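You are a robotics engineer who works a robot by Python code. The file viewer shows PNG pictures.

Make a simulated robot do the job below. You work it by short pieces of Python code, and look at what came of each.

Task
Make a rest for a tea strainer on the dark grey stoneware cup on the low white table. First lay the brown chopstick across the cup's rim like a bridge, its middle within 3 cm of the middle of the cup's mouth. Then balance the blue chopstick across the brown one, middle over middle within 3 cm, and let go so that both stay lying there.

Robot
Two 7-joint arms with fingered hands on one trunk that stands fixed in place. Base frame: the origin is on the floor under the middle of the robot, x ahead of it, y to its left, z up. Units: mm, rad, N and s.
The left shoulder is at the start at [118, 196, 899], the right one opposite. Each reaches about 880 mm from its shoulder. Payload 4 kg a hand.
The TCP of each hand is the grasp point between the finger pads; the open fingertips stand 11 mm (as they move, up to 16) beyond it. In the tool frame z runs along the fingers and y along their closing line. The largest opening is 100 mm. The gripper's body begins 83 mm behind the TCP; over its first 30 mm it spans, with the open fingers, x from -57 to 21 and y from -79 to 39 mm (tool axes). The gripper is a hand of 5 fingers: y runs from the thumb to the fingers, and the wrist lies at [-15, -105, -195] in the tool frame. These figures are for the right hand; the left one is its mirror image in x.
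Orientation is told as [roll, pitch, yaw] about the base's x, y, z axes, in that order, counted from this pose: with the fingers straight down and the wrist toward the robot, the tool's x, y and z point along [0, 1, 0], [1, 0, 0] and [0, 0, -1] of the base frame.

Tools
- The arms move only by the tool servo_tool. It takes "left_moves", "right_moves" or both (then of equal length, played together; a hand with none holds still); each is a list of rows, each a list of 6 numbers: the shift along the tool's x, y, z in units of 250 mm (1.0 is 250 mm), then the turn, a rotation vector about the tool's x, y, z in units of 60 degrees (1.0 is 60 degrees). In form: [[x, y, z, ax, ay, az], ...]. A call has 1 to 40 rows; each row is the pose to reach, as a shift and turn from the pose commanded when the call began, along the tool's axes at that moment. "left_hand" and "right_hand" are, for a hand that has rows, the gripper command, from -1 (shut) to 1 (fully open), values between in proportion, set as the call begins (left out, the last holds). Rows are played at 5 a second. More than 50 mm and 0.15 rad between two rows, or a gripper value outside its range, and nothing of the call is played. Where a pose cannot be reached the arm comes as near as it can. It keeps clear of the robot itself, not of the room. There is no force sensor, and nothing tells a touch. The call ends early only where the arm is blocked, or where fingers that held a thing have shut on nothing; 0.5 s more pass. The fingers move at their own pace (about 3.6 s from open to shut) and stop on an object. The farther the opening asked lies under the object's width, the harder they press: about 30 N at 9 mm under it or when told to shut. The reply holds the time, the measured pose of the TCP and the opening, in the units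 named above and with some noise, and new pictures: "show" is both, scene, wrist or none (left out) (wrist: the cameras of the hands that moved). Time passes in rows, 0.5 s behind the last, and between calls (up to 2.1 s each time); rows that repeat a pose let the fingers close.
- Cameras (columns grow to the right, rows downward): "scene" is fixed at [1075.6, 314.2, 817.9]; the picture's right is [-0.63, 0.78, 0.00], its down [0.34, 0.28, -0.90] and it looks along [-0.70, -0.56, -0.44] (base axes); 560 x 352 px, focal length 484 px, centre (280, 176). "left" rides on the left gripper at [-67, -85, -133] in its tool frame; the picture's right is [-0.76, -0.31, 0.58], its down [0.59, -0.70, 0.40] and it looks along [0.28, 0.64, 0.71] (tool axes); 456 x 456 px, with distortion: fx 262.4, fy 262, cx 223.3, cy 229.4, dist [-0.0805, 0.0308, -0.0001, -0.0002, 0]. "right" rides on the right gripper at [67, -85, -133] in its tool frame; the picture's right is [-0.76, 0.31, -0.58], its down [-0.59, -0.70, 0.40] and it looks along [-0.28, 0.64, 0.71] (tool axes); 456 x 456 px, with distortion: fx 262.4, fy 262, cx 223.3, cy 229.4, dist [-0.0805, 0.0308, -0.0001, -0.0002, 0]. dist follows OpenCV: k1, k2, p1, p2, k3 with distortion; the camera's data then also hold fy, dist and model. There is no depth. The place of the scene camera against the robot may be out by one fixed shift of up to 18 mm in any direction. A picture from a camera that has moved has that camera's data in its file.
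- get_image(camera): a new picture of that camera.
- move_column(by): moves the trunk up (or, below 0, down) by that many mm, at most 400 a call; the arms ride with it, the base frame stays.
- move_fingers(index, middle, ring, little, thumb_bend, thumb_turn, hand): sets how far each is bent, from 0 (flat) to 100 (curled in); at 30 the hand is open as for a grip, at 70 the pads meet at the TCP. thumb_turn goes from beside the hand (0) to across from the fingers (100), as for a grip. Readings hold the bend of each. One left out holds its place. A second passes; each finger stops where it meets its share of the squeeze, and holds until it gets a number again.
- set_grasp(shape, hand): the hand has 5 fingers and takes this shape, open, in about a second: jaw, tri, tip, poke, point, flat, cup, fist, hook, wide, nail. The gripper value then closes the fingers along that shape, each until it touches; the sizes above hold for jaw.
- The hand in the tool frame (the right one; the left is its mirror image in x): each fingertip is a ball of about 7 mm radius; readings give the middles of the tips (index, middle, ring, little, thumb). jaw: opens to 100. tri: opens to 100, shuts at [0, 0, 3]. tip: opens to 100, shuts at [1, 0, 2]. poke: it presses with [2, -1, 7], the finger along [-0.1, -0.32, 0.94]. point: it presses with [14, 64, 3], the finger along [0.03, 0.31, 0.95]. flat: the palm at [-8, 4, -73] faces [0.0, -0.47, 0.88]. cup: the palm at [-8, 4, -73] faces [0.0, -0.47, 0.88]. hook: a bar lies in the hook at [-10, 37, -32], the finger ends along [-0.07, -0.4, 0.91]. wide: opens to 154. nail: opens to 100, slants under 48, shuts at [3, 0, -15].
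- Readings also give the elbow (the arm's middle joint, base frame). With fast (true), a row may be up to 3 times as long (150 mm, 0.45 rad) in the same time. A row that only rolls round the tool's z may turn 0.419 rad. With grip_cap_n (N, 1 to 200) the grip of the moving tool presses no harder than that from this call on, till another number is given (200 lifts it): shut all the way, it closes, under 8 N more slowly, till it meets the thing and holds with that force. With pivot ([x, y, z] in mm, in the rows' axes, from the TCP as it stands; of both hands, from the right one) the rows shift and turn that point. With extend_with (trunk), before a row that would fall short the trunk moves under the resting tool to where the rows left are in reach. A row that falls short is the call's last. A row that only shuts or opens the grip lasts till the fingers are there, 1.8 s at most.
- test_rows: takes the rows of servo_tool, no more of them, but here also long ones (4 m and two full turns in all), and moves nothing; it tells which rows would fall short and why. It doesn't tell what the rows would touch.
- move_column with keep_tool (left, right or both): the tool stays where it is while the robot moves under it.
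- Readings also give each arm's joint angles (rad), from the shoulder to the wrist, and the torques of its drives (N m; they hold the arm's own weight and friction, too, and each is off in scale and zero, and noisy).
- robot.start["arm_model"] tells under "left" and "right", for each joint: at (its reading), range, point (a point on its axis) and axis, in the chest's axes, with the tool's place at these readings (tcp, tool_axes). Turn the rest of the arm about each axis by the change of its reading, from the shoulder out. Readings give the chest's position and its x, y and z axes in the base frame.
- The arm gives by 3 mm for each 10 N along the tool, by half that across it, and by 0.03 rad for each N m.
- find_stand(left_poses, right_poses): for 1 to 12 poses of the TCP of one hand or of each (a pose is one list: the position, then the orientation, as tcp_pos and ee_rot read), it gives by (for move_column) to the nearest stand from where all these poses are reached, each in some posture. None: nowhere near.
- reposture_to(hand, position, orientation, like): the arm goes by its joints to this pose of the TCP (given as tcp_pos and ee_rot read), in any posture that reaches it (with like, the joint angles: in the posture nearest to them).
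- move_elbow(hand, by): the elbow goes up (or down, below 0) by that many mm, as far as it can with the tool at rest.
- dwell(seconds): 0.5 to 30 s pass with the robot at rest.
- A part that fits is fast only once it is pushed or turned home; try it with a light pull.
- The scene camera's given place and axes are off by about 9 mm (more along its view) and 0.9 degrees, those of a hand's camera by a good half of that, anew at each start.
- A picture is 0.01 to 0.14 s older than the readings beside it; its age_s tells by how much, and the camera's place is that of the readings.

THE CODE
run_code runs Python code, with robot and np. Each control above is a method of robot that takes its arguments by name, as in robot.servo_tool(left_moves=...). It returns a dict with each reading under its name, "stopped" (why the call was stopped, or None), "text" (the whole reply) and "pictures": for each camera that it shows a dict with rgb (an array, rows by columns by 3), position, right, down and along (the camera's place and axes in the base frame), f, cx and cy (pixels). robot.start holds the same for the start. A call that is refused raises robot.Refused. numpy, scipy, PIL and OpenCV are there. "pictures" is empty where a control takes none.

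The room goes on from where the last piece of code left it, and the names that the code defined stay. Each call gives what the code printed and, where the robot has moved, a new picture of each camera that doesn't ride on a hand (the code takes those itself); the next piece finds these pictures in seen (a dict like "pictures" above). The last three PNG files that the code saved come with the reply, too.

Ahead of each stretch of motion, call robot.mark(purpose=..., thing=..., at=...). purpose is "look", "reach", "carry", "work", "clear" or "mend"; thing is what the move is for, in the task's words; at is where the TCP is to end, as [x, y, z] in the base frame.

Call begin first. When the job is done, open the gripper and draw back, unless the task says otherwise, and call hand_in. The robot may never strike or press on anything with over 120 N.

Request:
begin()

```text
The code runs in /workdir/runs/start0.
t: 0.0
left_tcp_pos: [450.6, 5.2, 642.2]
left_ee_rot: [0.0, 0.0, 0.002]
left_finger_gap: 99.8
left_shape: jaw
left_bend: [30.0, 30.0, 30.0, 30.0, 30.0, 98.0]
left_fingertips: [[-6.4, 55.0, 0.0], [11.0, 56.8, 4.0], [27.9, 57.8, 0.1], [43.3, 52.7, -21.7], [-0.6, -58.3, 3.1]]
left_joint angles: [0.447, -0.26, -0.595, 2.41, -0.545, -2.0, 0.188]
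left_joint torques: [6.17, -6.83, -1.54, 3.28, -0.07, 0.74, 0.02]
left_elbow: [179.1, 92.9, 575.9]
right_tcp_pos: [416.1, -359.6, 630.4]
right_ee_rot: [0.0, 0.0, -0.001]
right_finger_gap: 100.0
right_shape: jaw
right_bend: [30.0, 30.0, 30.0, 30.0, 30.0, 98.0]
right_fingertips: [[5.8, 55.2, -0.4], [-10.5, 56.4, 4.0], [-27.9, 56.7, 0.1], [-42.8, 52.9, -21.5], [-0.3, -58.1, 2.6]]
right_joint angles: [-0.298, 0.935, 0.651, 2.482, 0.908, -1.319, 0.443]
right_joint torques: [2.31, 9.44, 5.81, 2.87, -0.33, 0.69, -0.05]
right_elbow: [26.7, -484.3, 732.4]
trunk travel left (down, up): [-102.0, 645.0]
chest position: [99.4, -0.7, 905.2]
chest axes: [[0.9431, 0.0, -0.3325], [0.0, 1.0, 0.0002], [0.3325, -0.0002, 0.9431]]
at 0 s; pictures: scene
```

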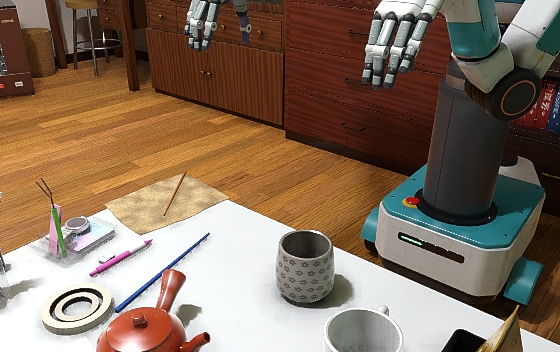

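```python
from PIL import Image
import cv2, json
print(robot.start.keys())
print({k:v for k,v in robot.start.items() if k not in('pictures','text')})
P={}
for c in ['scene','left','right']:
    r=robot.get_image(camera=c)
    p=r['pictures'][c]; P[c]=p
    print(c,{k:v for k,v in p.items() if k!='rgb'})
    im=Image.fromarray(p['rgb']); s=3 if c=='scene' else 2
    im.resize((im.width*s,im.height*s),Image.LANCZOS).save(c+'.png')
```

```text
dict_keys(['stopped', 'text', 't', 'left_tcp_pos', 'left_ee_rot', 'left_finger_gap', 'left_shape', 'left_bend', 'left_fingertips', 'left_joint angles', 'left_joint torques', 'left_elbow', 'right_tcp_pos', 'right_ee_rot', 'right_finger_gap', 'right_shape', 'right_bend', 'right_fingertips', 'right_joint angles', 'right_joint torques', 'right_elbow', 'trunk travel left (down, up)', 'chest position', 'chest axes', 'pictures', 'arm_model'])
{'stopped': None, 't': 0.0, 'left_tcp_pos': [450.6, 5.2, 642.2], 'left_ee_rot': [0.0, 0.0, 0.002], 'left_finger_gap': 99.8, 'left_shape': 'jaw', 'left_bend': [30.0, 30.0, 30.0, 30.0, 30.0, 98.0], 'left_fingertips': [[-6.4, 55.0, 0.0], [11.0, 56.8, 4.0], [27.9, 57.8, 0.1], [43.3, 52.7, -21.7], [-0.6, -58.3, 3.1]], 'left_joint angles': [0.447, -0.26, -0.595, 2.41, -0.545, -2.0, 0.188], 'left_joint torques': [6.17, -6.83, -1.54, 3.28, -0.07, 0.74, 0.02], 'left_elbow': [179.1, 92.9, 575.9], 'right_tcp_pos': [416.1, -359.6, 630.4], 'right_ee_rot': [0.0, 0.0, -0.001], 'right_finger_gap': 100.0, 'right_shape': 'jaw', 'right_bend': [30.0, 30.0, 30.0, 30.0, 30.0, 98.0], 'right_fingertips': [[5.8, 55.2, -0.4], [-10.5, 56.4, 4.0], [-27.9, 56.7, 0.1], [-42.8, 52.9, -21.5], [-0.3, -58.1, 2.6]], 'right_joint angles': [-0.298, 0.935, 0.651, 2.482, 0.908, -1.319, 0.443], 'right_joint torques': [2.31, 9.44, 5.81, 2.87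, -0.33, 0.69, -0.05], 'right_elbow': [26.7, -484.3, 732.4], 'trunk travel left (down, up)': [-102.0, 645.0], 'chest position': [99.4, -0.7, 905.2], 'chest axes': [[0.9431, 0.0, -0.3325], [0.0, 1.0, 0.0002], [0.3325, -0.0002, 0.9431]], 'arm_model': {'left': {'at': [0.44593, -0.26075, -0.59481, 2.40995, -0.54419, -2.00015, 0.18797], 'range': [[-1.15192, 2.96706], [-0.40143, 2.56563], [-2.56563, 2.56563], [0.03491, 2.51327], [-2.86234, 2.86234], [-2.00713, 2.00713], [-3.00197, 3.00197]], 'point': [[19.6, 125.4, 0.2], [19.6, 196.3, 0.2], [62.5, 169.8, -89.6], [183.5, 91.3, -284.1], [222.4, 56.6, -192.0], [254.1, 20.1, 17.9], [299.9, 20.1, -12.5]], 'axis': [[-0.0001, -1.0, 0.0002], [0.902, 0.0, 0.4317], [-0.4171, 0.258, 0.8715], [-0.5977, -0.8002, -0.0492], [-0.1471, 0.1697, -0.9744], [-0.1033, -0.9824, -0.1555], [-0.8332, 0.0001, 0.553]], 'slides': [False, False, False, False, False, False, False], 'tcp': [418.2, 5.0, -130.9], 'tool_axes': [[0.0, 1.0, -0.0001], [0.9431, 0.0, 0.3326], [0.3326, -0.0001, -0.9431]]}, 'right': {'at': [-0.29793, 0.93602, 0.65171, 2.48168, 0.90809, -1.31999, 0.44279], 'range': [[-1.15192, 2.96706], [-0.40143, 2.56563], [-2.56563, 2.56563], [0.03491, 2.51327], [-2.86234, 2.86234], [-2.00713, 2.00713], [-3.00197, 3.00197]], 'point': [[19.6, -125.1, 0.2], [19.5, -196.0, 0.2], [1.6, -278.9, -58.1], [-12.7, -483.3, -187.2], [75.9, -464.9, -132.2], [224.8, -375.3, -4.9], [270.6, -375.3, -35.3]], 'axis': [[-0.0001, -1.0, 0.0002], [-0.9561, 0.0001, 0.2931], [-0.1739, -0.8052, -0.5669], [-0.3922, -0.4714, 0.7899], [0.6911, 0.4157, 0.5912], [0.2373, -0.9032, 0.3577], [0.8329, -0.0003, -0.5534]], 'slides': [False, False, False, False, False, False, False], 'tcp': [388.7, -360.4, -153.8], 'tool_axes': [[-0.0002, 1.0, -0.0009], [0.9432, 0.0005, 0.3321], [0.3321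, -0.0008, -0.9432]]}}}
scene {'position': array([1075.6,  314.2,  817.9]), 'right': array([-0.627,  0.779,  0.   ]), 'down': array([ 0.3449,  0.2776, -0.8967]), 'along': array([-0.6985, -0.5622, -0.4427]), 'f': 483.6, 'cx': 280.0, 'cy': 176.0, 'age_s': 0.105}
left {'position': array([366.7, -62.5, 774.5]), 'right': array([-0.3062, -0.7567, -0.5775]), 'down': array([-0.7036,  0.5886, -0.3982]), 'along': array([ 0.6412,  0.2844, -0.7127]), 'f': 262.4, 'cx': 223.3, 'cy': 229.4, 'fy': 262.0, 'dist': array([-0.0805,  0.0308, -0.0001, -0.0002,  0.    ]), 'model': 'radial', 'age_s': 0.05}
right {'position': array([ 330.7, -294.1,  763.7]), 'right': array([ 0.3078, -0.7568,  0.5767]), 'down': array([-0.7035, -0.5891, -0.3974]), 'along': array([ 0.6405, -0.2834, -0.7137]), 'f': 262.4, 'cx': 223.3, 'cy': 229.4, 'fy': 262.0, 'dist': array([-0.0805,  0.0308, -0.0001, -0.0002,  0.    ]), 'model': 'radial', 'age_s': 0.04}
at 0 s; pictures: scene.png, left.png, right.png
```

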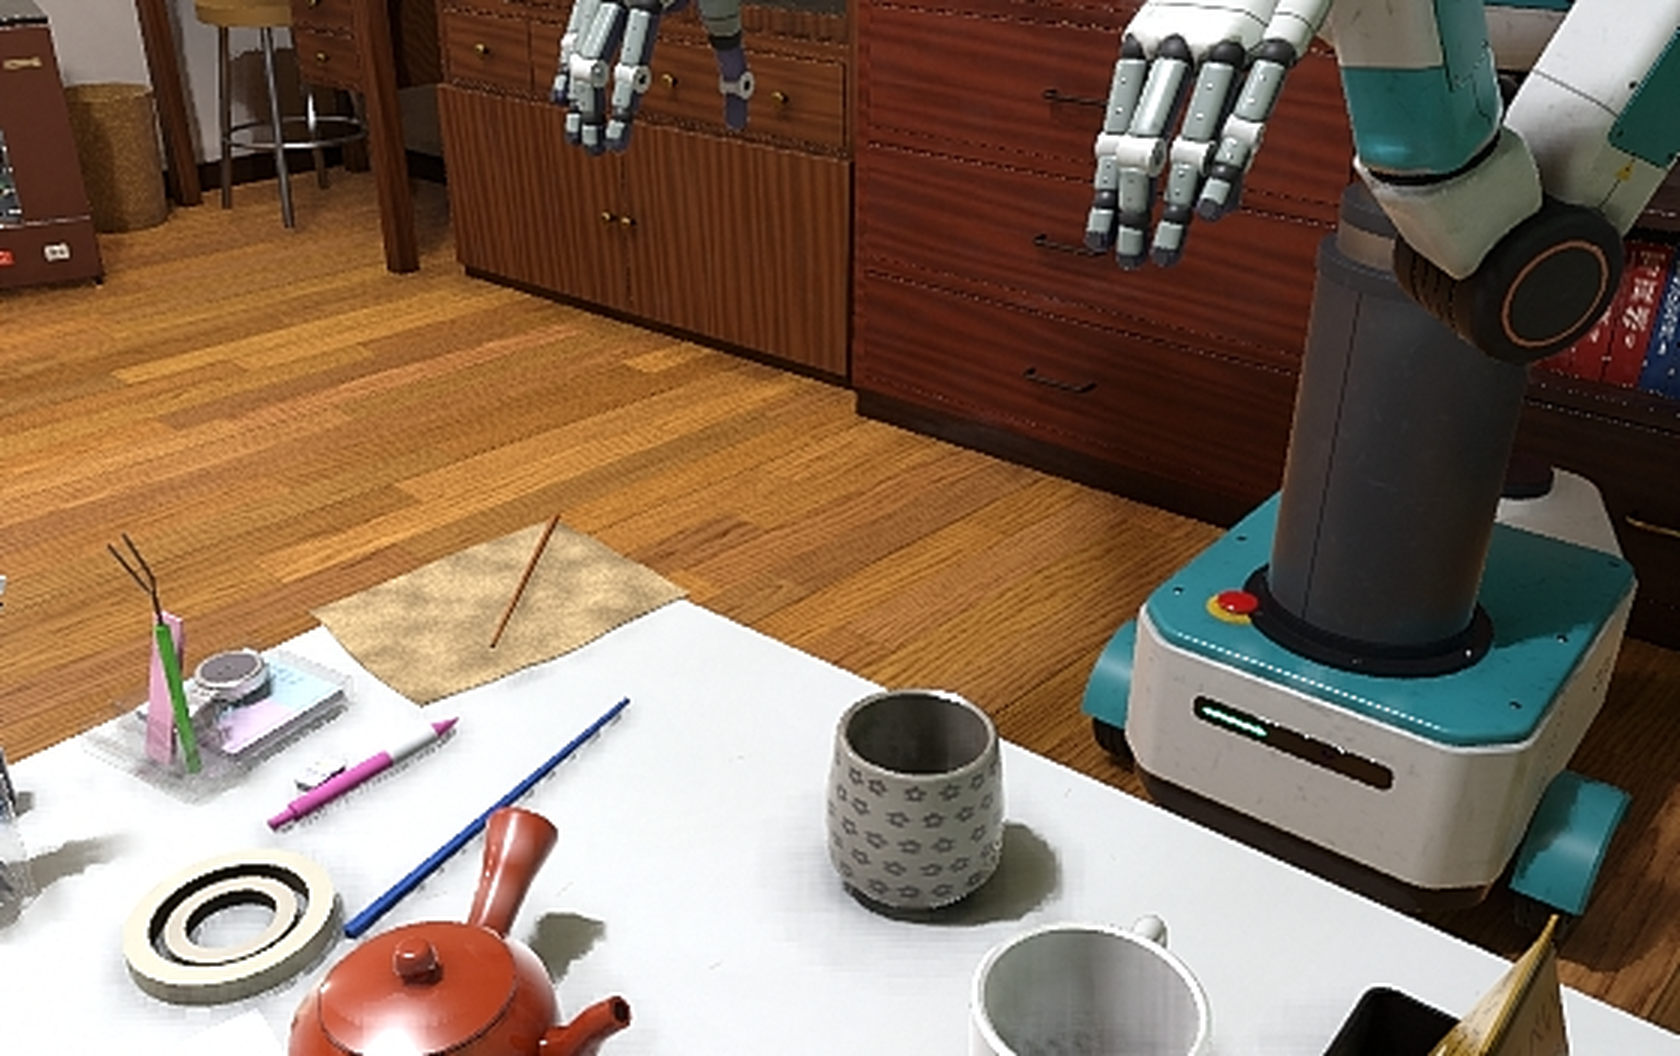

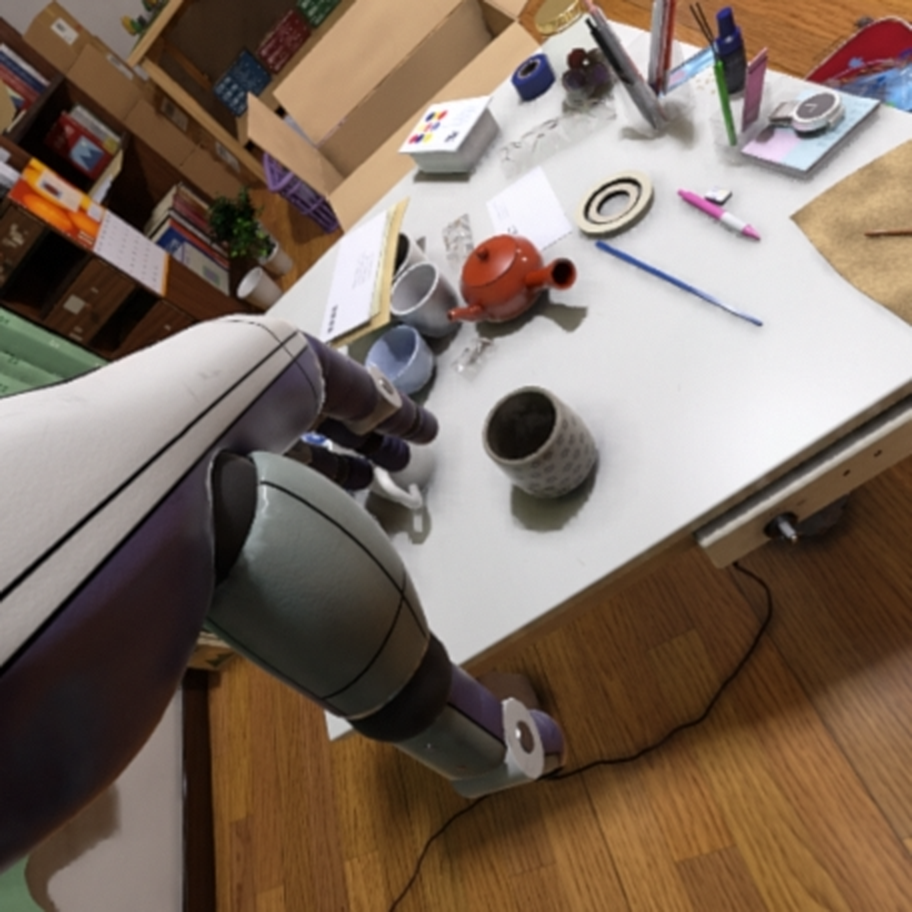

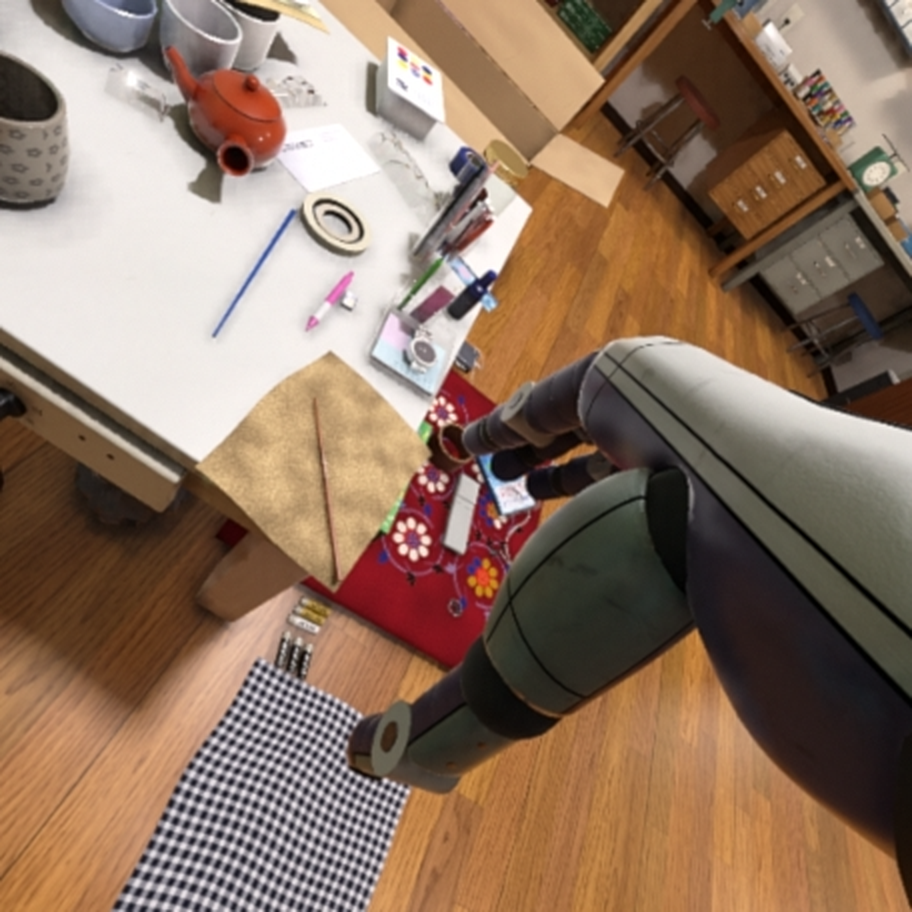

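```python
from PIL import ImageDraw
from scipy.spatial.transform import Rotation as Rot
def ray(p,uv):
    u,v=uv
    if 'dist' in p:
        K=np.array([[p['f'],0,p['cx']],[0,p['fy'],p['cy']],[0,0,1.]])
        x,y=cv2.undistortPoints(np.array([[[u,v]]],float),K,np.array(p['dist'],float))[0,0]
    else: x,y=(u-p['cx'])/p['f'],(v-p['cy'])/p['f']
    d=np.array(p['right'])*x+np.array(p['down'])*y+np.array(p['along'])
    return np.array(p['position'],float),d/np.linalg.norm(d)
def proj(p,X):
    X=np.atleast_2d(np.array(X,float))-p['position']
    C=np.stack([X@p['right'],X@p['down'],X@p['along']],1)
    K=np.array([[p['f'],0,p['cx']],[0,p.get('fy',p['f']),p['cy']],[0,0,1.]])
    return cv2.projectPoints(C,np.zeros(3),np.zeros(3),K,np.array(p.get('dist',np.zeros(5)),float))[0][:,0].squeeze()
def tri(obs):
    A=np.zeros((3,3));b=np.zeros(3)
    R=[ray(p,uv) for p,uv in obs]
    for o,d in R:
        M=np.eye(3)-np.outer(d,d);A+=M;b+=M@o
    X=np.linalg.solve(A,b)
    return X,[round(float(np.linalg.norm(np.cross(X-o,d))),1) for o,d in R]
def onz(p,uv,z):
    o,d=ray(p,uv);return o+d*(z-o[2])/d[2]
def crop(p,box,s,name,grid=10,pts=None):
    rgb=p['rgb'] if isinstance(p,dict) else p
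    x0,y0,x1,y1=box
    im=Image.fromarray(rgb).crop(box).resize(((x1-x0)*s,(y1-y0)*s),Image.BICUBIC)
    d=ImageDraw.Draw(im)
    if grid:
        for x in range((x0//grid+1)*grid,x1,grid):
            X=(x-x0+.5)*s; d.line([X,0,X,8],fill='red'); d.text((X-8,10),str(x),fill='red')
            for y in range((y0//grid+1)*grid,y1,grid):
                Y=(y-y0+.5)*s; d.ellipse([X-1,Y-1,X+1,Y+1],fill='red')
        for y in range((y0//grid+1)*grid,y1,grid):
            Y=(y-y0+.5)*s; d.line([0,Y,8,Y],fill='red'); d.text((10,Y-5),str(y),fill='red')
    if pts is not None:
        for u,v in pts:
            X=(u-x0+.5)*s;Y=(v-y0+.5)*s; d.ellipse([X-2,Y-2,X+2,Y+2],outline='lime')
    im.save(name)
def avgimg(c,n=6):
    L=[robot.get_image(camera=c)['pictures'][c] for i in range(n)]
    p=dict(L[-1]); p['rgb']=np.mean([l['rgb'] for l in L],0).round().astype(np.uint8)
    for k in ['position','right','down','along']: p[k]=np.mean([l[k] for l in L],0)
    return p
P0={c:avgimg(c) for c in ['scene','left','right']}
crop(P0['scene'],(90,160,350,330),6,'a.png')
crop(P0['left'],(220,80,456,280),6,'b.png')
crop(P0['right'],(0,10,230,310),5,'c.png')
```

```text
at 0 s; pictures: a.png, b.png, c.png
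```

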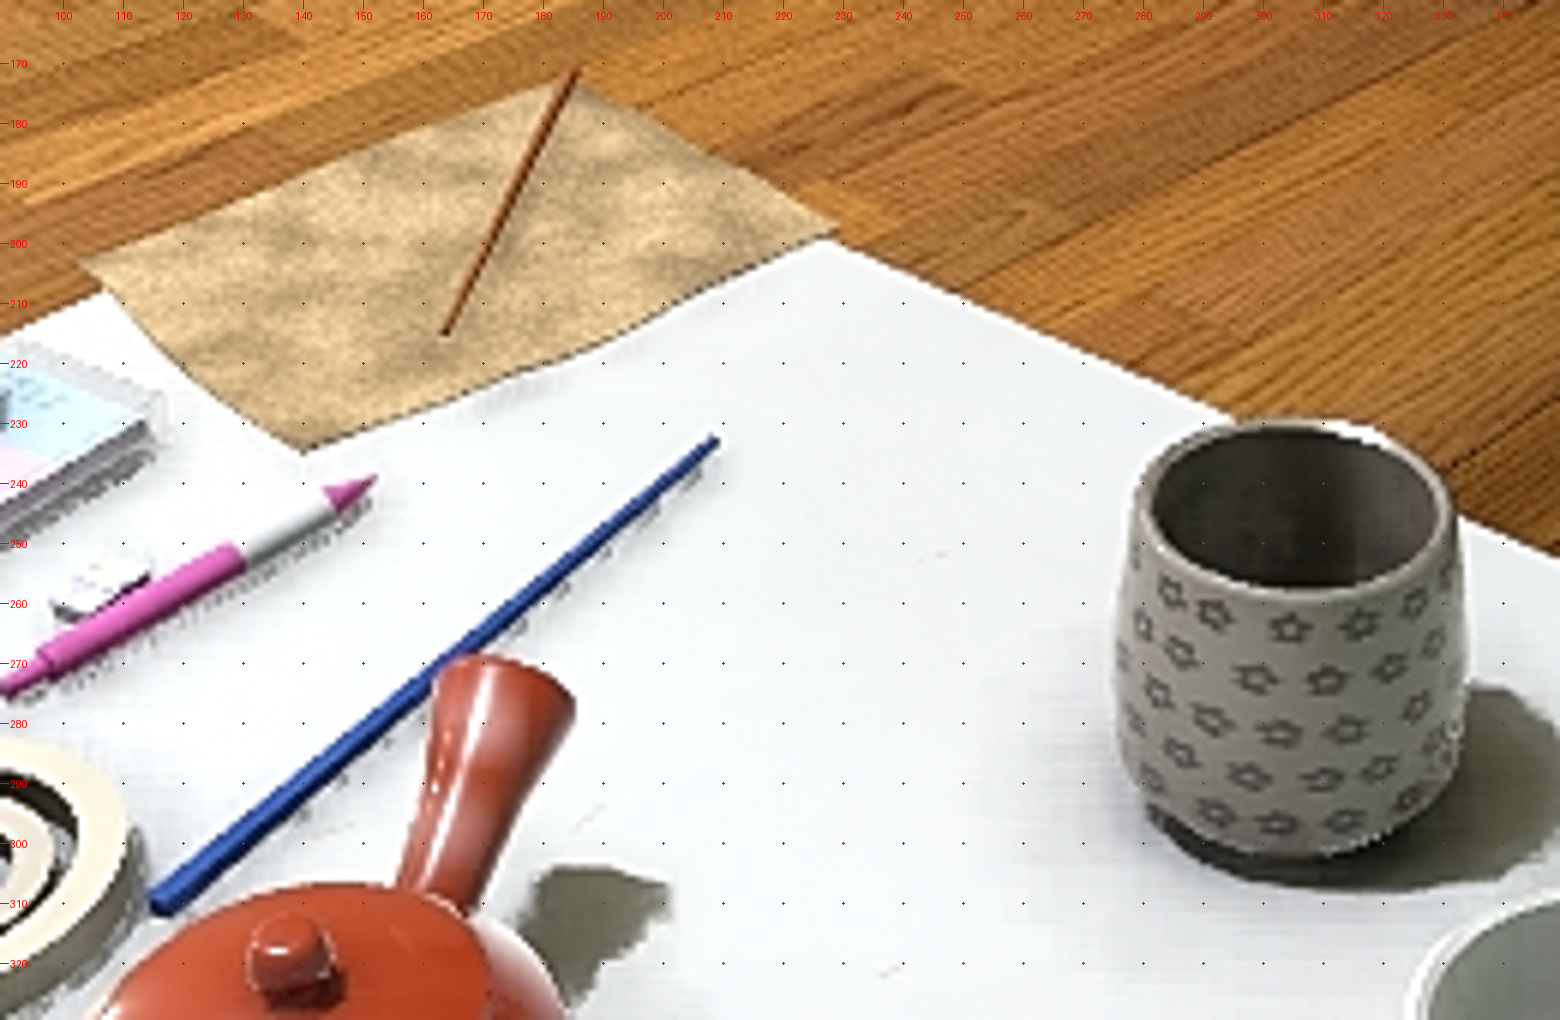

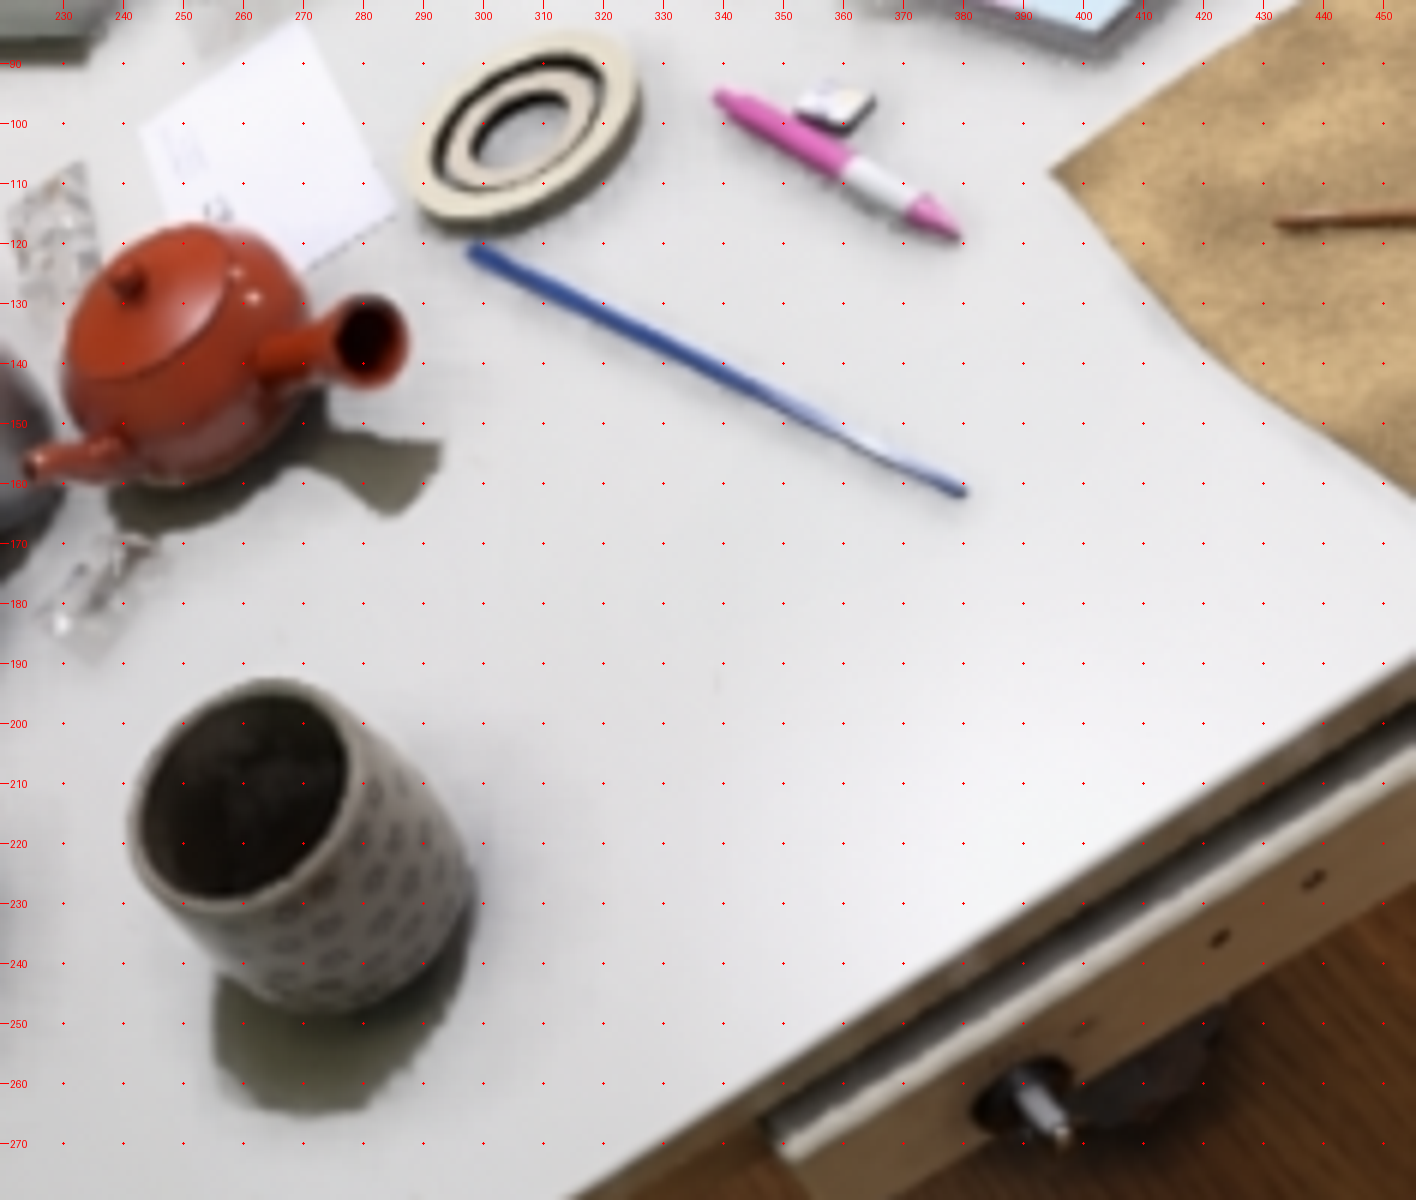

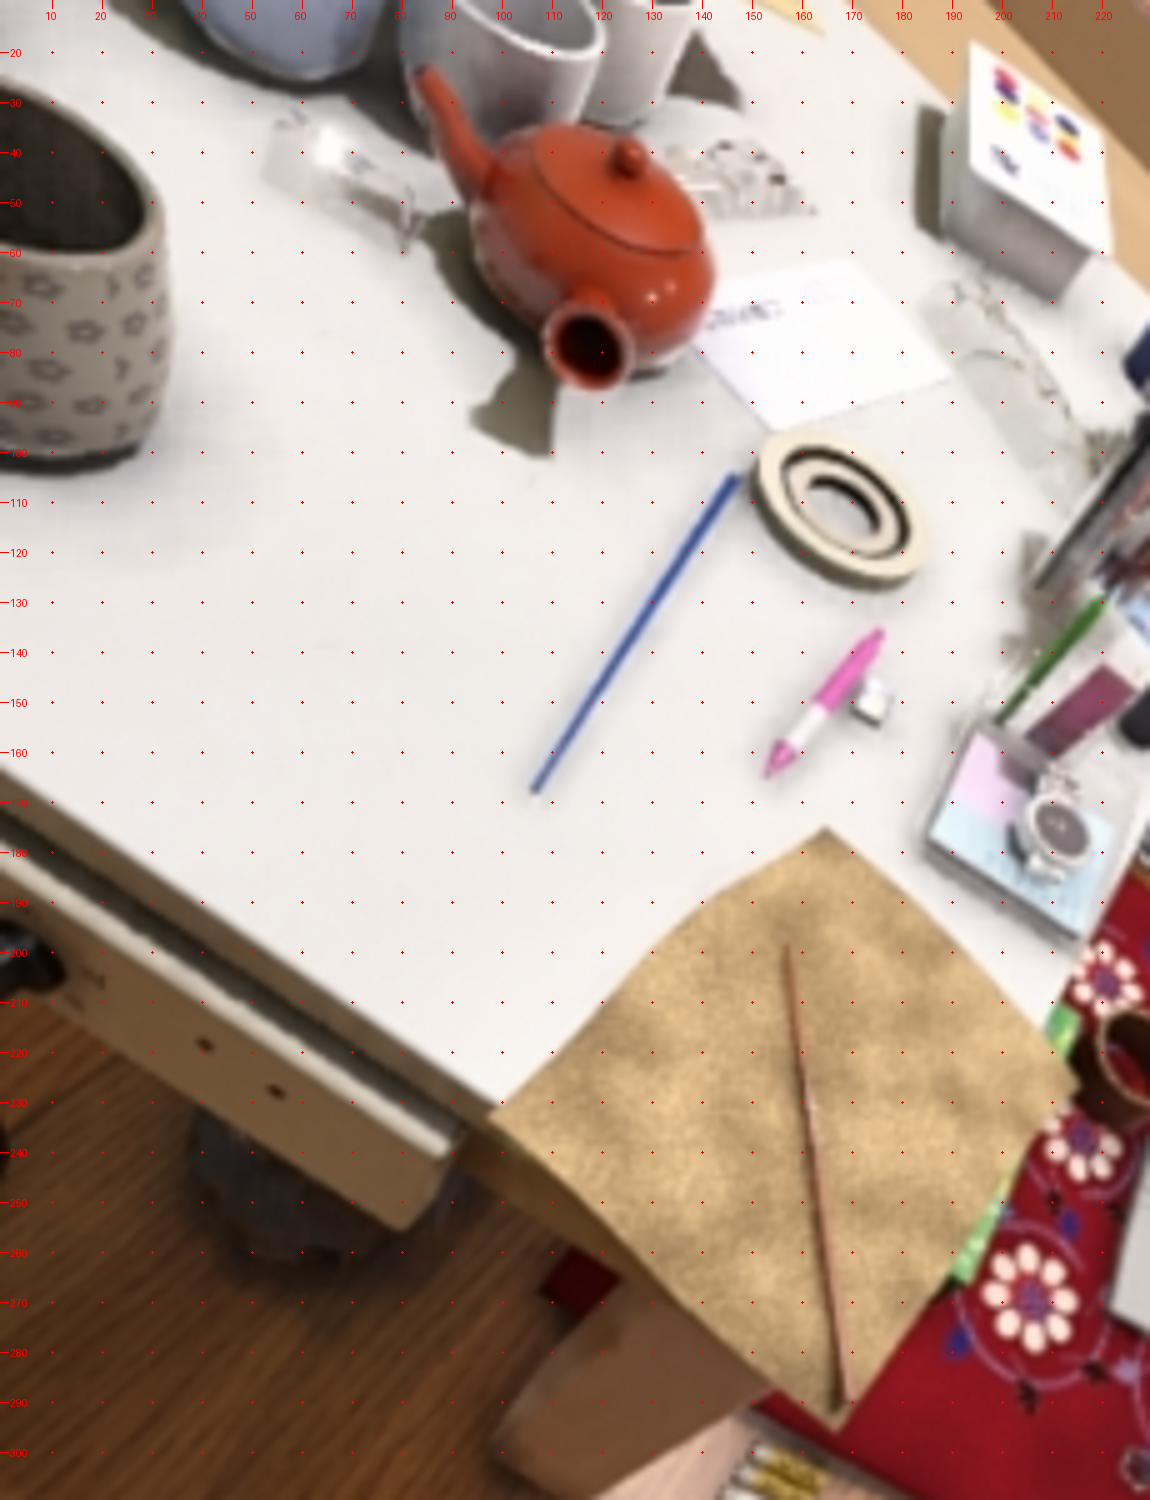

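```python
S,L,R=P0['scene'],P0['left'],P0['right']
F={'blue_thin':{'scene':(208.8,232.6),'left':(380.5,161.6),'right':(106.3,168.3)},
'blue_thick':{'scene':(116,310.5),'left':(298,121.3),'right':(147,104.8)},
'brown_thin':{'scene':(163.6,215),'left':(432.3,116.7),'right':(156.8,198.5)},
'brown_thick':{'scene':(185.4,171.3),'right':(168.6,291)},
'pen_tip':{'scene':(152,239),'left':(379.5,118.8),'right':(152.6,165)},
'pen_end':{'scene':(90,274.5),'left':(338.5,95.3),'right':(175.8,135.6)},
'cloth1':{'scene':(140,234.7),'left':(394.3,108),'right':(164.6,174.8)},
'cloth2':{'scene':(229.5,197.7),'right':(97,232.6)},
'cloth3':{'scene':(102.5,203.5),'right':(215.7,226.8)},
'cloth4':{'scene':(183,172.5),'right':(166.6,296)},
'knob':{'scene':(137.8,318.5),'left':(240.3,126.3),'right':(125.4,40.6)},
'spout':{'scene':(206.5,337),'left':(224.6,156.8),'right':(84,23.5)},
'cup':{'scene':(305.2,243.9),'left':(260.2,212.2)},
'book':{'scene':(113.7,229.8),'left':(402,84.7),'right':(185.2,177)},
'handle':{'left':(280.4,136.4),'right':(117.1,79.3)},
'tape':{'scene':(76.5,303.5),'left':(306.2,100.4),'right':(168,110.5)},
}
for k,v in F.items():
    X,e=tri([(P0[c],uv) for c,uv in v.items()])
    s=''
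    if 'left' in v and 'right' in v: s=tri([(P0[c],v[c]) for c in ['left','right']])
    print(k,X.round(1),e,s)
```

```text
blue_thin [ 624.7 -203.1  379.4] [2.5, 4.0, 3.9] (array([ 632.29402709, -204.52524356,  369.94415438]), [2.6, 2.6])
blue_thick [ 829.8 -163.7  379.4] [3.0, 4.6, 3.8] (array([ 839.79167187, -164.52527535,  372.63630311]), [3.3, 3.3])
brown_thin [ 636.3 -301.9  381.2] [1.0, 2.8, 2.5] (array([ 642.11885559, -304.18751444,  373.64445674]), [1.5, 1.5])
brown_thick [ 497.5 -401.7  384.8] [0.1, 0.1] 
pen_tip [ 696.5 -257.4  381.2] [1.3, 3.8, 3.5] (array([ 704.85813413, -259.35049589,  372.44946206]), [2.5, 2.5])
pen_end [ 810.2 -252.9  381.7] [1.3, 4.2, 3.7] (array([ 819.27857363, -254.55166129,  374.62771304]), [3.3, 3.3])
cloth1 [ 698.3 -286.6  378.4] [1.1, 3.4, 3.1] (array([ 705.44320194, -288.80414919,  370.80951276]), [2.4, 2.4])
cloth2 [ 514.4 -261.9  378.6] [1.9, 1.9] 
cloth3 [ 673.1 -431.4  375. ] [0.7, 0.7] 
cloth4 [ 494.8 -407.9  377.4] [3.8, 3.8] 
knob [859.5 -63.  445.1] [3.0, 4.9, 4.2] (array([870.12699718, -62.01349003, 439.45715975]), [3.7, 3.7])
spout [825.5   3.7 434.5] [6.3, 6.8, 4.9] (array([833.43146614,   3.39592878, 430.95397073]), [4.8, 4.8])
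cup [635.8  -0.9 451.1] [3.6, 3.6] 
book [ 722.6 -321.7  386.1] [0.7, 3.5, 3.3] (array([ 728.45054816, -323.76727178,  380.26102845]), [2.9, 2.9])
handle [ 781.8 -109.7  419.3] [4.1, 4.1] (array([ 781.76426783, -109.71932333,  419.33177982]), [4.1, 4.1])
tape [ 857.6 -205.1  386.3] [0.5, 4.7, 4.5] (array([ 862.37525661, -205.42630593,  382.84925529]), [4.4, 4.4])
at 0 s; pictures: none, as the robot has not moved
```

```python
R0=np.array([[0,1,0],[1,0,0],[0,0,-1.]]).T
def RT(rpy): return Rot.from_euler('xyz',rpy).as_matrix()@R0
def RY(deg): return RT([0,0,np.radians(deg)])
st=robot.start
def tips(r,h): return np.array(r[h+'_tcp_pos'])+np.array(r[h+'_fingertips'])@RT(r[h+'_ee_rot']).T
crop(S,(170,0,440,110),6,'a.png',pts=np.vstack([proj(S,tips(st,'left')),proj(S,tips(st,'right'))]))
crop(R,(160,180,320,410),5,'b.png',pts=proj(R,tips(st,'right')))
crop(L,(140,180,300,410),5,'c.png',pts=proj(L,tips(st,'left')))
def row(p0,Ra,p1,Rb):
    return list(Ra.T@(np.array(p1,float)-p0)/250)+list(Rot.from_matrix(Ra.T@Rb).as_rotvec()/np.radians(60))
cp=np.array(st['right_tcp_pos']);cR=RT(st['right_ee_rot'])
def test(W):
    r=robot.test_rows(right_moves=[row(cp,cR,p,RY(y)) for p,y in W]);print(r['text'][:900]);return r
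for a,b in [(30,-60),(45,-45),(60,-30),(-54,36),(-30,60)]:
    print('---',a,b)
    try:
        r=test([([567,-352,450],-54),([567,-352,368],-54),([567,-352,500],-54),([636,0,500],a),([636,0,440],a),([636,0,500],a),([727,-183,480],-79),([727,-183,365],-79),([727,-183,500],-79),([636,0,500],b),([636,0,440],b)])
    except Exception as e: print(e)
```

```text
--- 30 -60
right hand would fall short: row 8, 11 (row 8: the arm is stretched; short by 24.0 mm and 0.0 rad; the last pose is in reach with the trunk moved by -50.0 mm; with extend_with the robot looks for a place from which the rows are in reach)
right fingertips at the last pose, as now bent (base frame): [[667.0, -45.0, 440.0], [654.0, -56.0, 436.0], [639.0, -64.0, 440.0], [624.0, -68.0, 461.0], [606.0, 49.0, 437.0]]
--- 45 -45
right hand would fall short: row 8, 10, 11 (row 8: the arm is stretched; short by 22.0 mm and 0.0 rad; the last pose is in reach with the trunk moved by 50.0 mm; with extend_with the robot looks for a place from which the rows are in reach)
right fingertips at the last pose, as now bent (base frame): [[678.0, -35.0, 440.0], [667.0, -49.0, 436.0], [655.0, -61.0, 440.0], [642.0, -69.0, 461.0], [594.0, 40.0, 437.0]]
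--- 60 -30
right hand would fall short: row 8, 10, 11 (row 8: the arm is stretched; short by 23.0 mm and 0.0 rad; the last pose is in reach with the trunk moved by 50.0 mm; with extend_with the robot looks for a place from which the rows are in reach)
right fingertips at the last pose, as now bent (base frame): [[685.0, -23.0, 440.0], [679.0, -39.0, 436.0], [670.0, -53.0, 440.0], [659.0, -64.0, 461.0], [584.0, 28.0, 437.0]]
--- -54 36
right hand would fall short: row 4, 5, 6, 7, 8 (row 4: the arm would meet the other arm; short by 106.0 mm and 0.0 rad; another posture of the arm reaches the last pose; with extend_with the robot looks for a place from which the rows are in reach)
right fingertips at the last pose, as now bent (base frame): [[676.0, 37.0, 440.0], [687.0, 24.0, 436.0], [697.0, 10.0, 440.0], [703.0, -4.0, 461.0], [588.0, -35.0, 437.0]]
--- -30 60
right hand would fall short: row 4, 5, 6, 7, 8 (row 4: the arm would meet the other arm; short by 92.0 mm and 0.105 rad; another posture of the arm reaches the last pose; with extend_with the robot looks for a place from which the rows are in reach)
right fingertips at the last pose, as now bent (base frame): [[657.0, 50.0, 440.0], [673.0, 43.0, 436.0], [687.0, 35.0, 440.0], [698.0, 24.0, 461.0], [606.0, -51.0, 437.0]]
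at 0 s; pictures: scene, a.png, b.png, c.png
```

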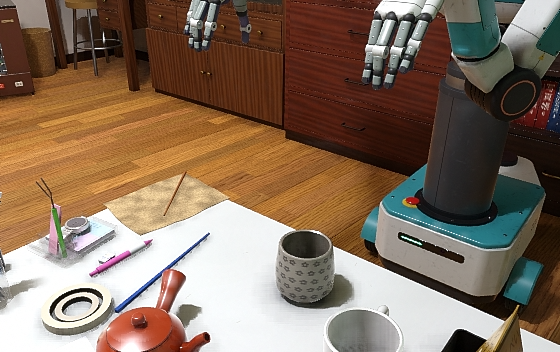

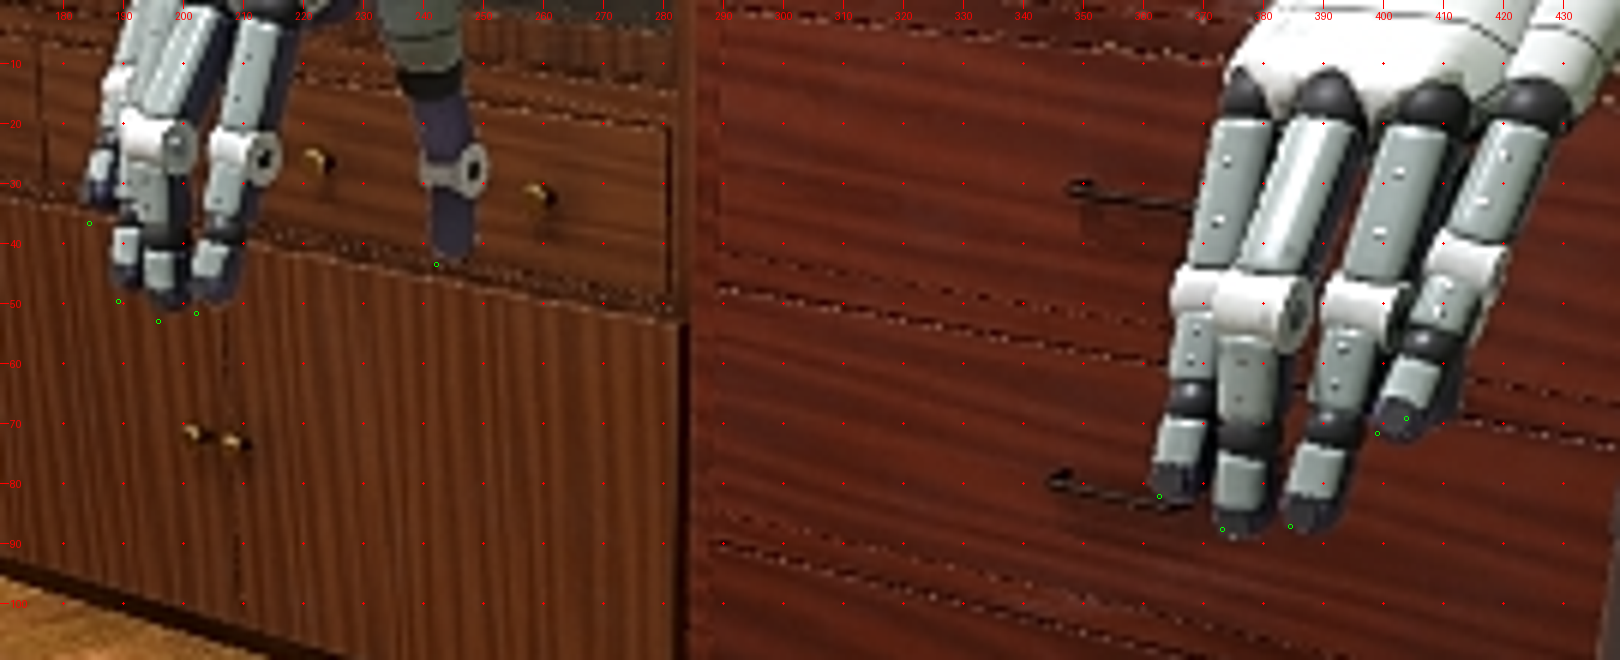

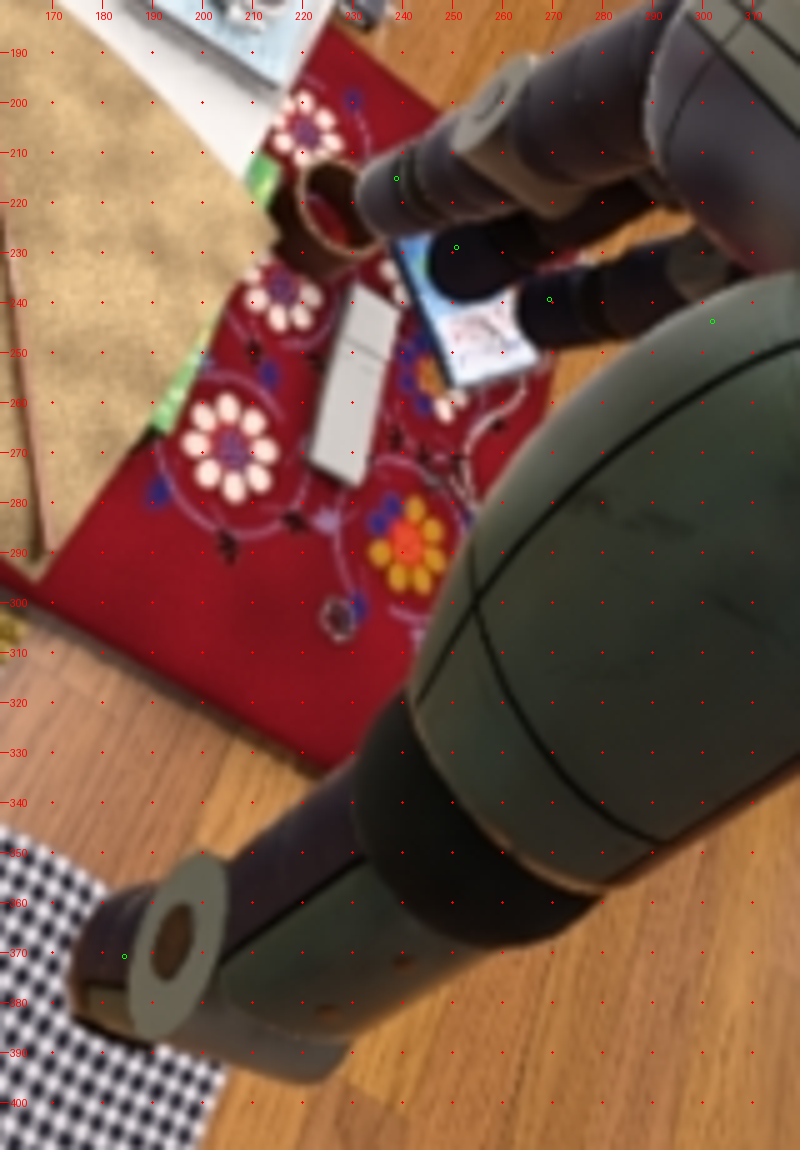

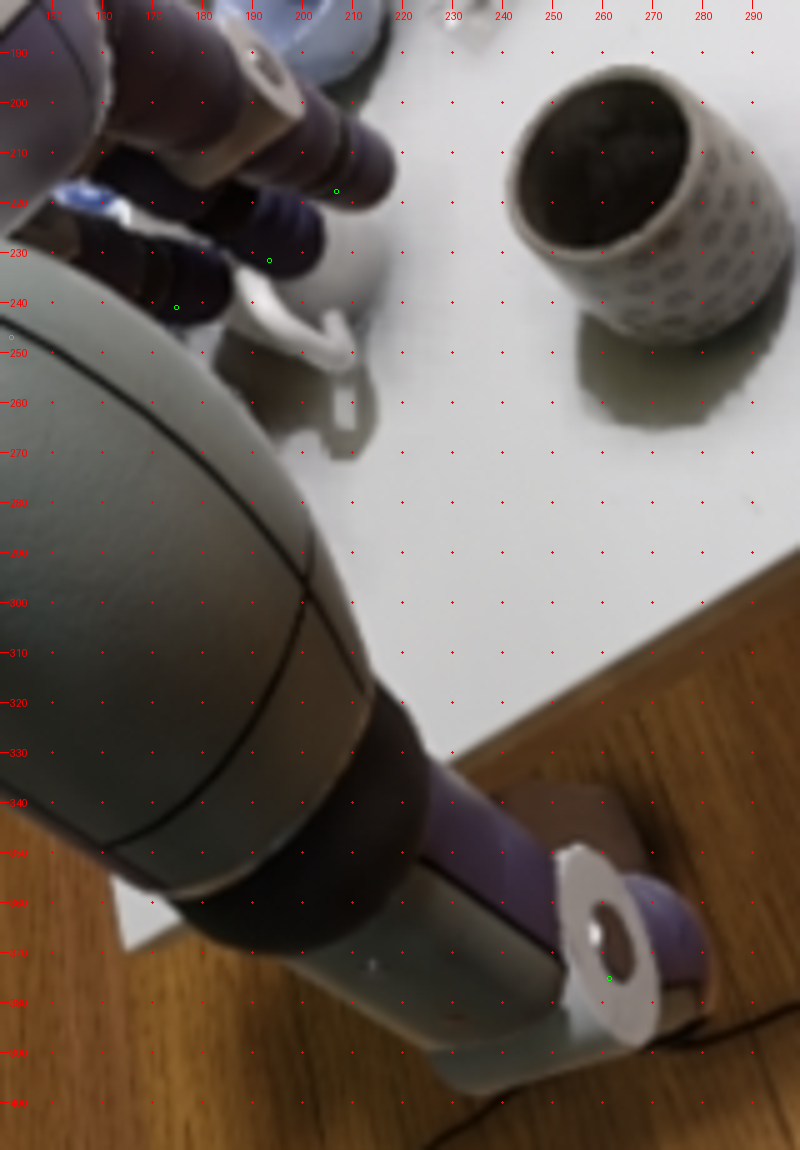

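```python
def pose(p,y): return list(p)+[0,0,float(np.radians(y))]
for kw in [dict(left_poses=[pose([735,-182,362],-79),pose([636,0,440],-60)]),
           dict(right_poses=[pose([567,-352,362],-54),pose([735,-182,360],-79),pose([636,0,440],30),pose([636,0,440],-60)]),
           dict(right_poses=[pose([567,-352,362],-54),pose([760,-177,355],-79),pose([636,0,440],20),pose([655,0,435],-70)]),
           dict(right_poses=[pose([567,-352,362],-54),pose([760,-177,355],-79),pose([636,0,440],10),pose([655,0,435],-80)])]:
    print(robot.find_stand(**kw)['text'][:400])
```

```text
by: None
by: -100.0
by: -100.0
by: -100.0
at 0 s; pictures: scene
```

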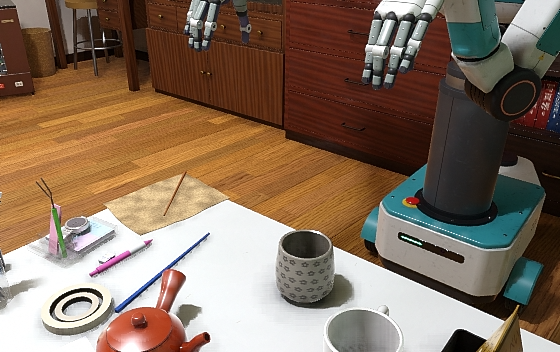

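```python
robot.mark(purpose="reach",thing="brown chopstick",at=[567,-352,440])
r=robot.move_column(by=-100); print(r['stopped'])
r=robot.set_grasp(shape='nail',hand='right'); print(r['text'])
r1=r
P1={c:avgimg(c) for c in ['scene','left','right']}
g=robot.get_image(camera='right'); print(g.keys())
crop(P1['right'],(0,0,300,420),4,'a.png',grid=20)
crop(P1['left'],(156,0,456,300),4,'b.png',grid=20)
crop(P1['scene'],(160,30,440,180),6,'c.png',pts=np.vstack([proj(S,tips(r,'left')),proj(S,tips(r,'right'))]))
```

```text
None
t: 2.7
left_tcp_pos: [450.5, 4.3, 524.5]
left_ee_rot: [0.0, 0.054, -0.001]
left_finger_gap: 99.8
left_shape: jaw
left_bend: [30.0, 30.0, 30.0, 30.0, 30.0, 98.0]
left_fingertips: [[-6.4, 55.0, 0.0], [11.0, 56.8, 4.0], [27.9, 57.8, 0.1], [43.3, 52.7, -21.7], [-0.6, -58.3, 3.1]]
left_joint angles: [0.473, -0.276, -0.651, 2.477, -0.618, -2.009, 0.162]
left_joint torques: [4.42, -6.98, -2.1, 3.24, -0.08, 0.7, 0.04]
left_elbow: [178.1, 83.7, 468.7]
right_tcp_pos: [414.2, -361.2, 501.2]
right_ee_rot: [0.0, 0.103, -0.003]
right_finger_gap: 100.0
right_shape: nail
right_bend: [30.0, 87.0, 91.0, 91.0, 29.0, 98.0]
right_fingertips: [[0.6, 55.1, -1.2], [-9.1, -9.5, -27.5], [-23.0, -14.9, -35.9], [-35.0, -14.4, -41.2], [-0.3, -58.1, 2.6]]
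right_joint angles: [-0.243, 0.864, 0.688, 2.51, 0.918, -1.368, 0.389]
right_joint torques: [1.01, 8.19, 5.46, 3.21, -0.27, 0.56, -0.05]
right_elbow: [39.8, -470.1, 625.7]
trunk travel left (down, up): [-2.0, 745.0]
chest position: [141.4, 0.5, 804.3]
chest axes: [[0.8824, 0.0001, -0.4705], [0.0, 1.0, 0.0002], [0.4705, -0.0002, 0.8824]]
dict_keys(['stopped', 'text', 'taken', 'pictures'])
at 3 s; pictures: scene, a.png, b.png, c.png
```

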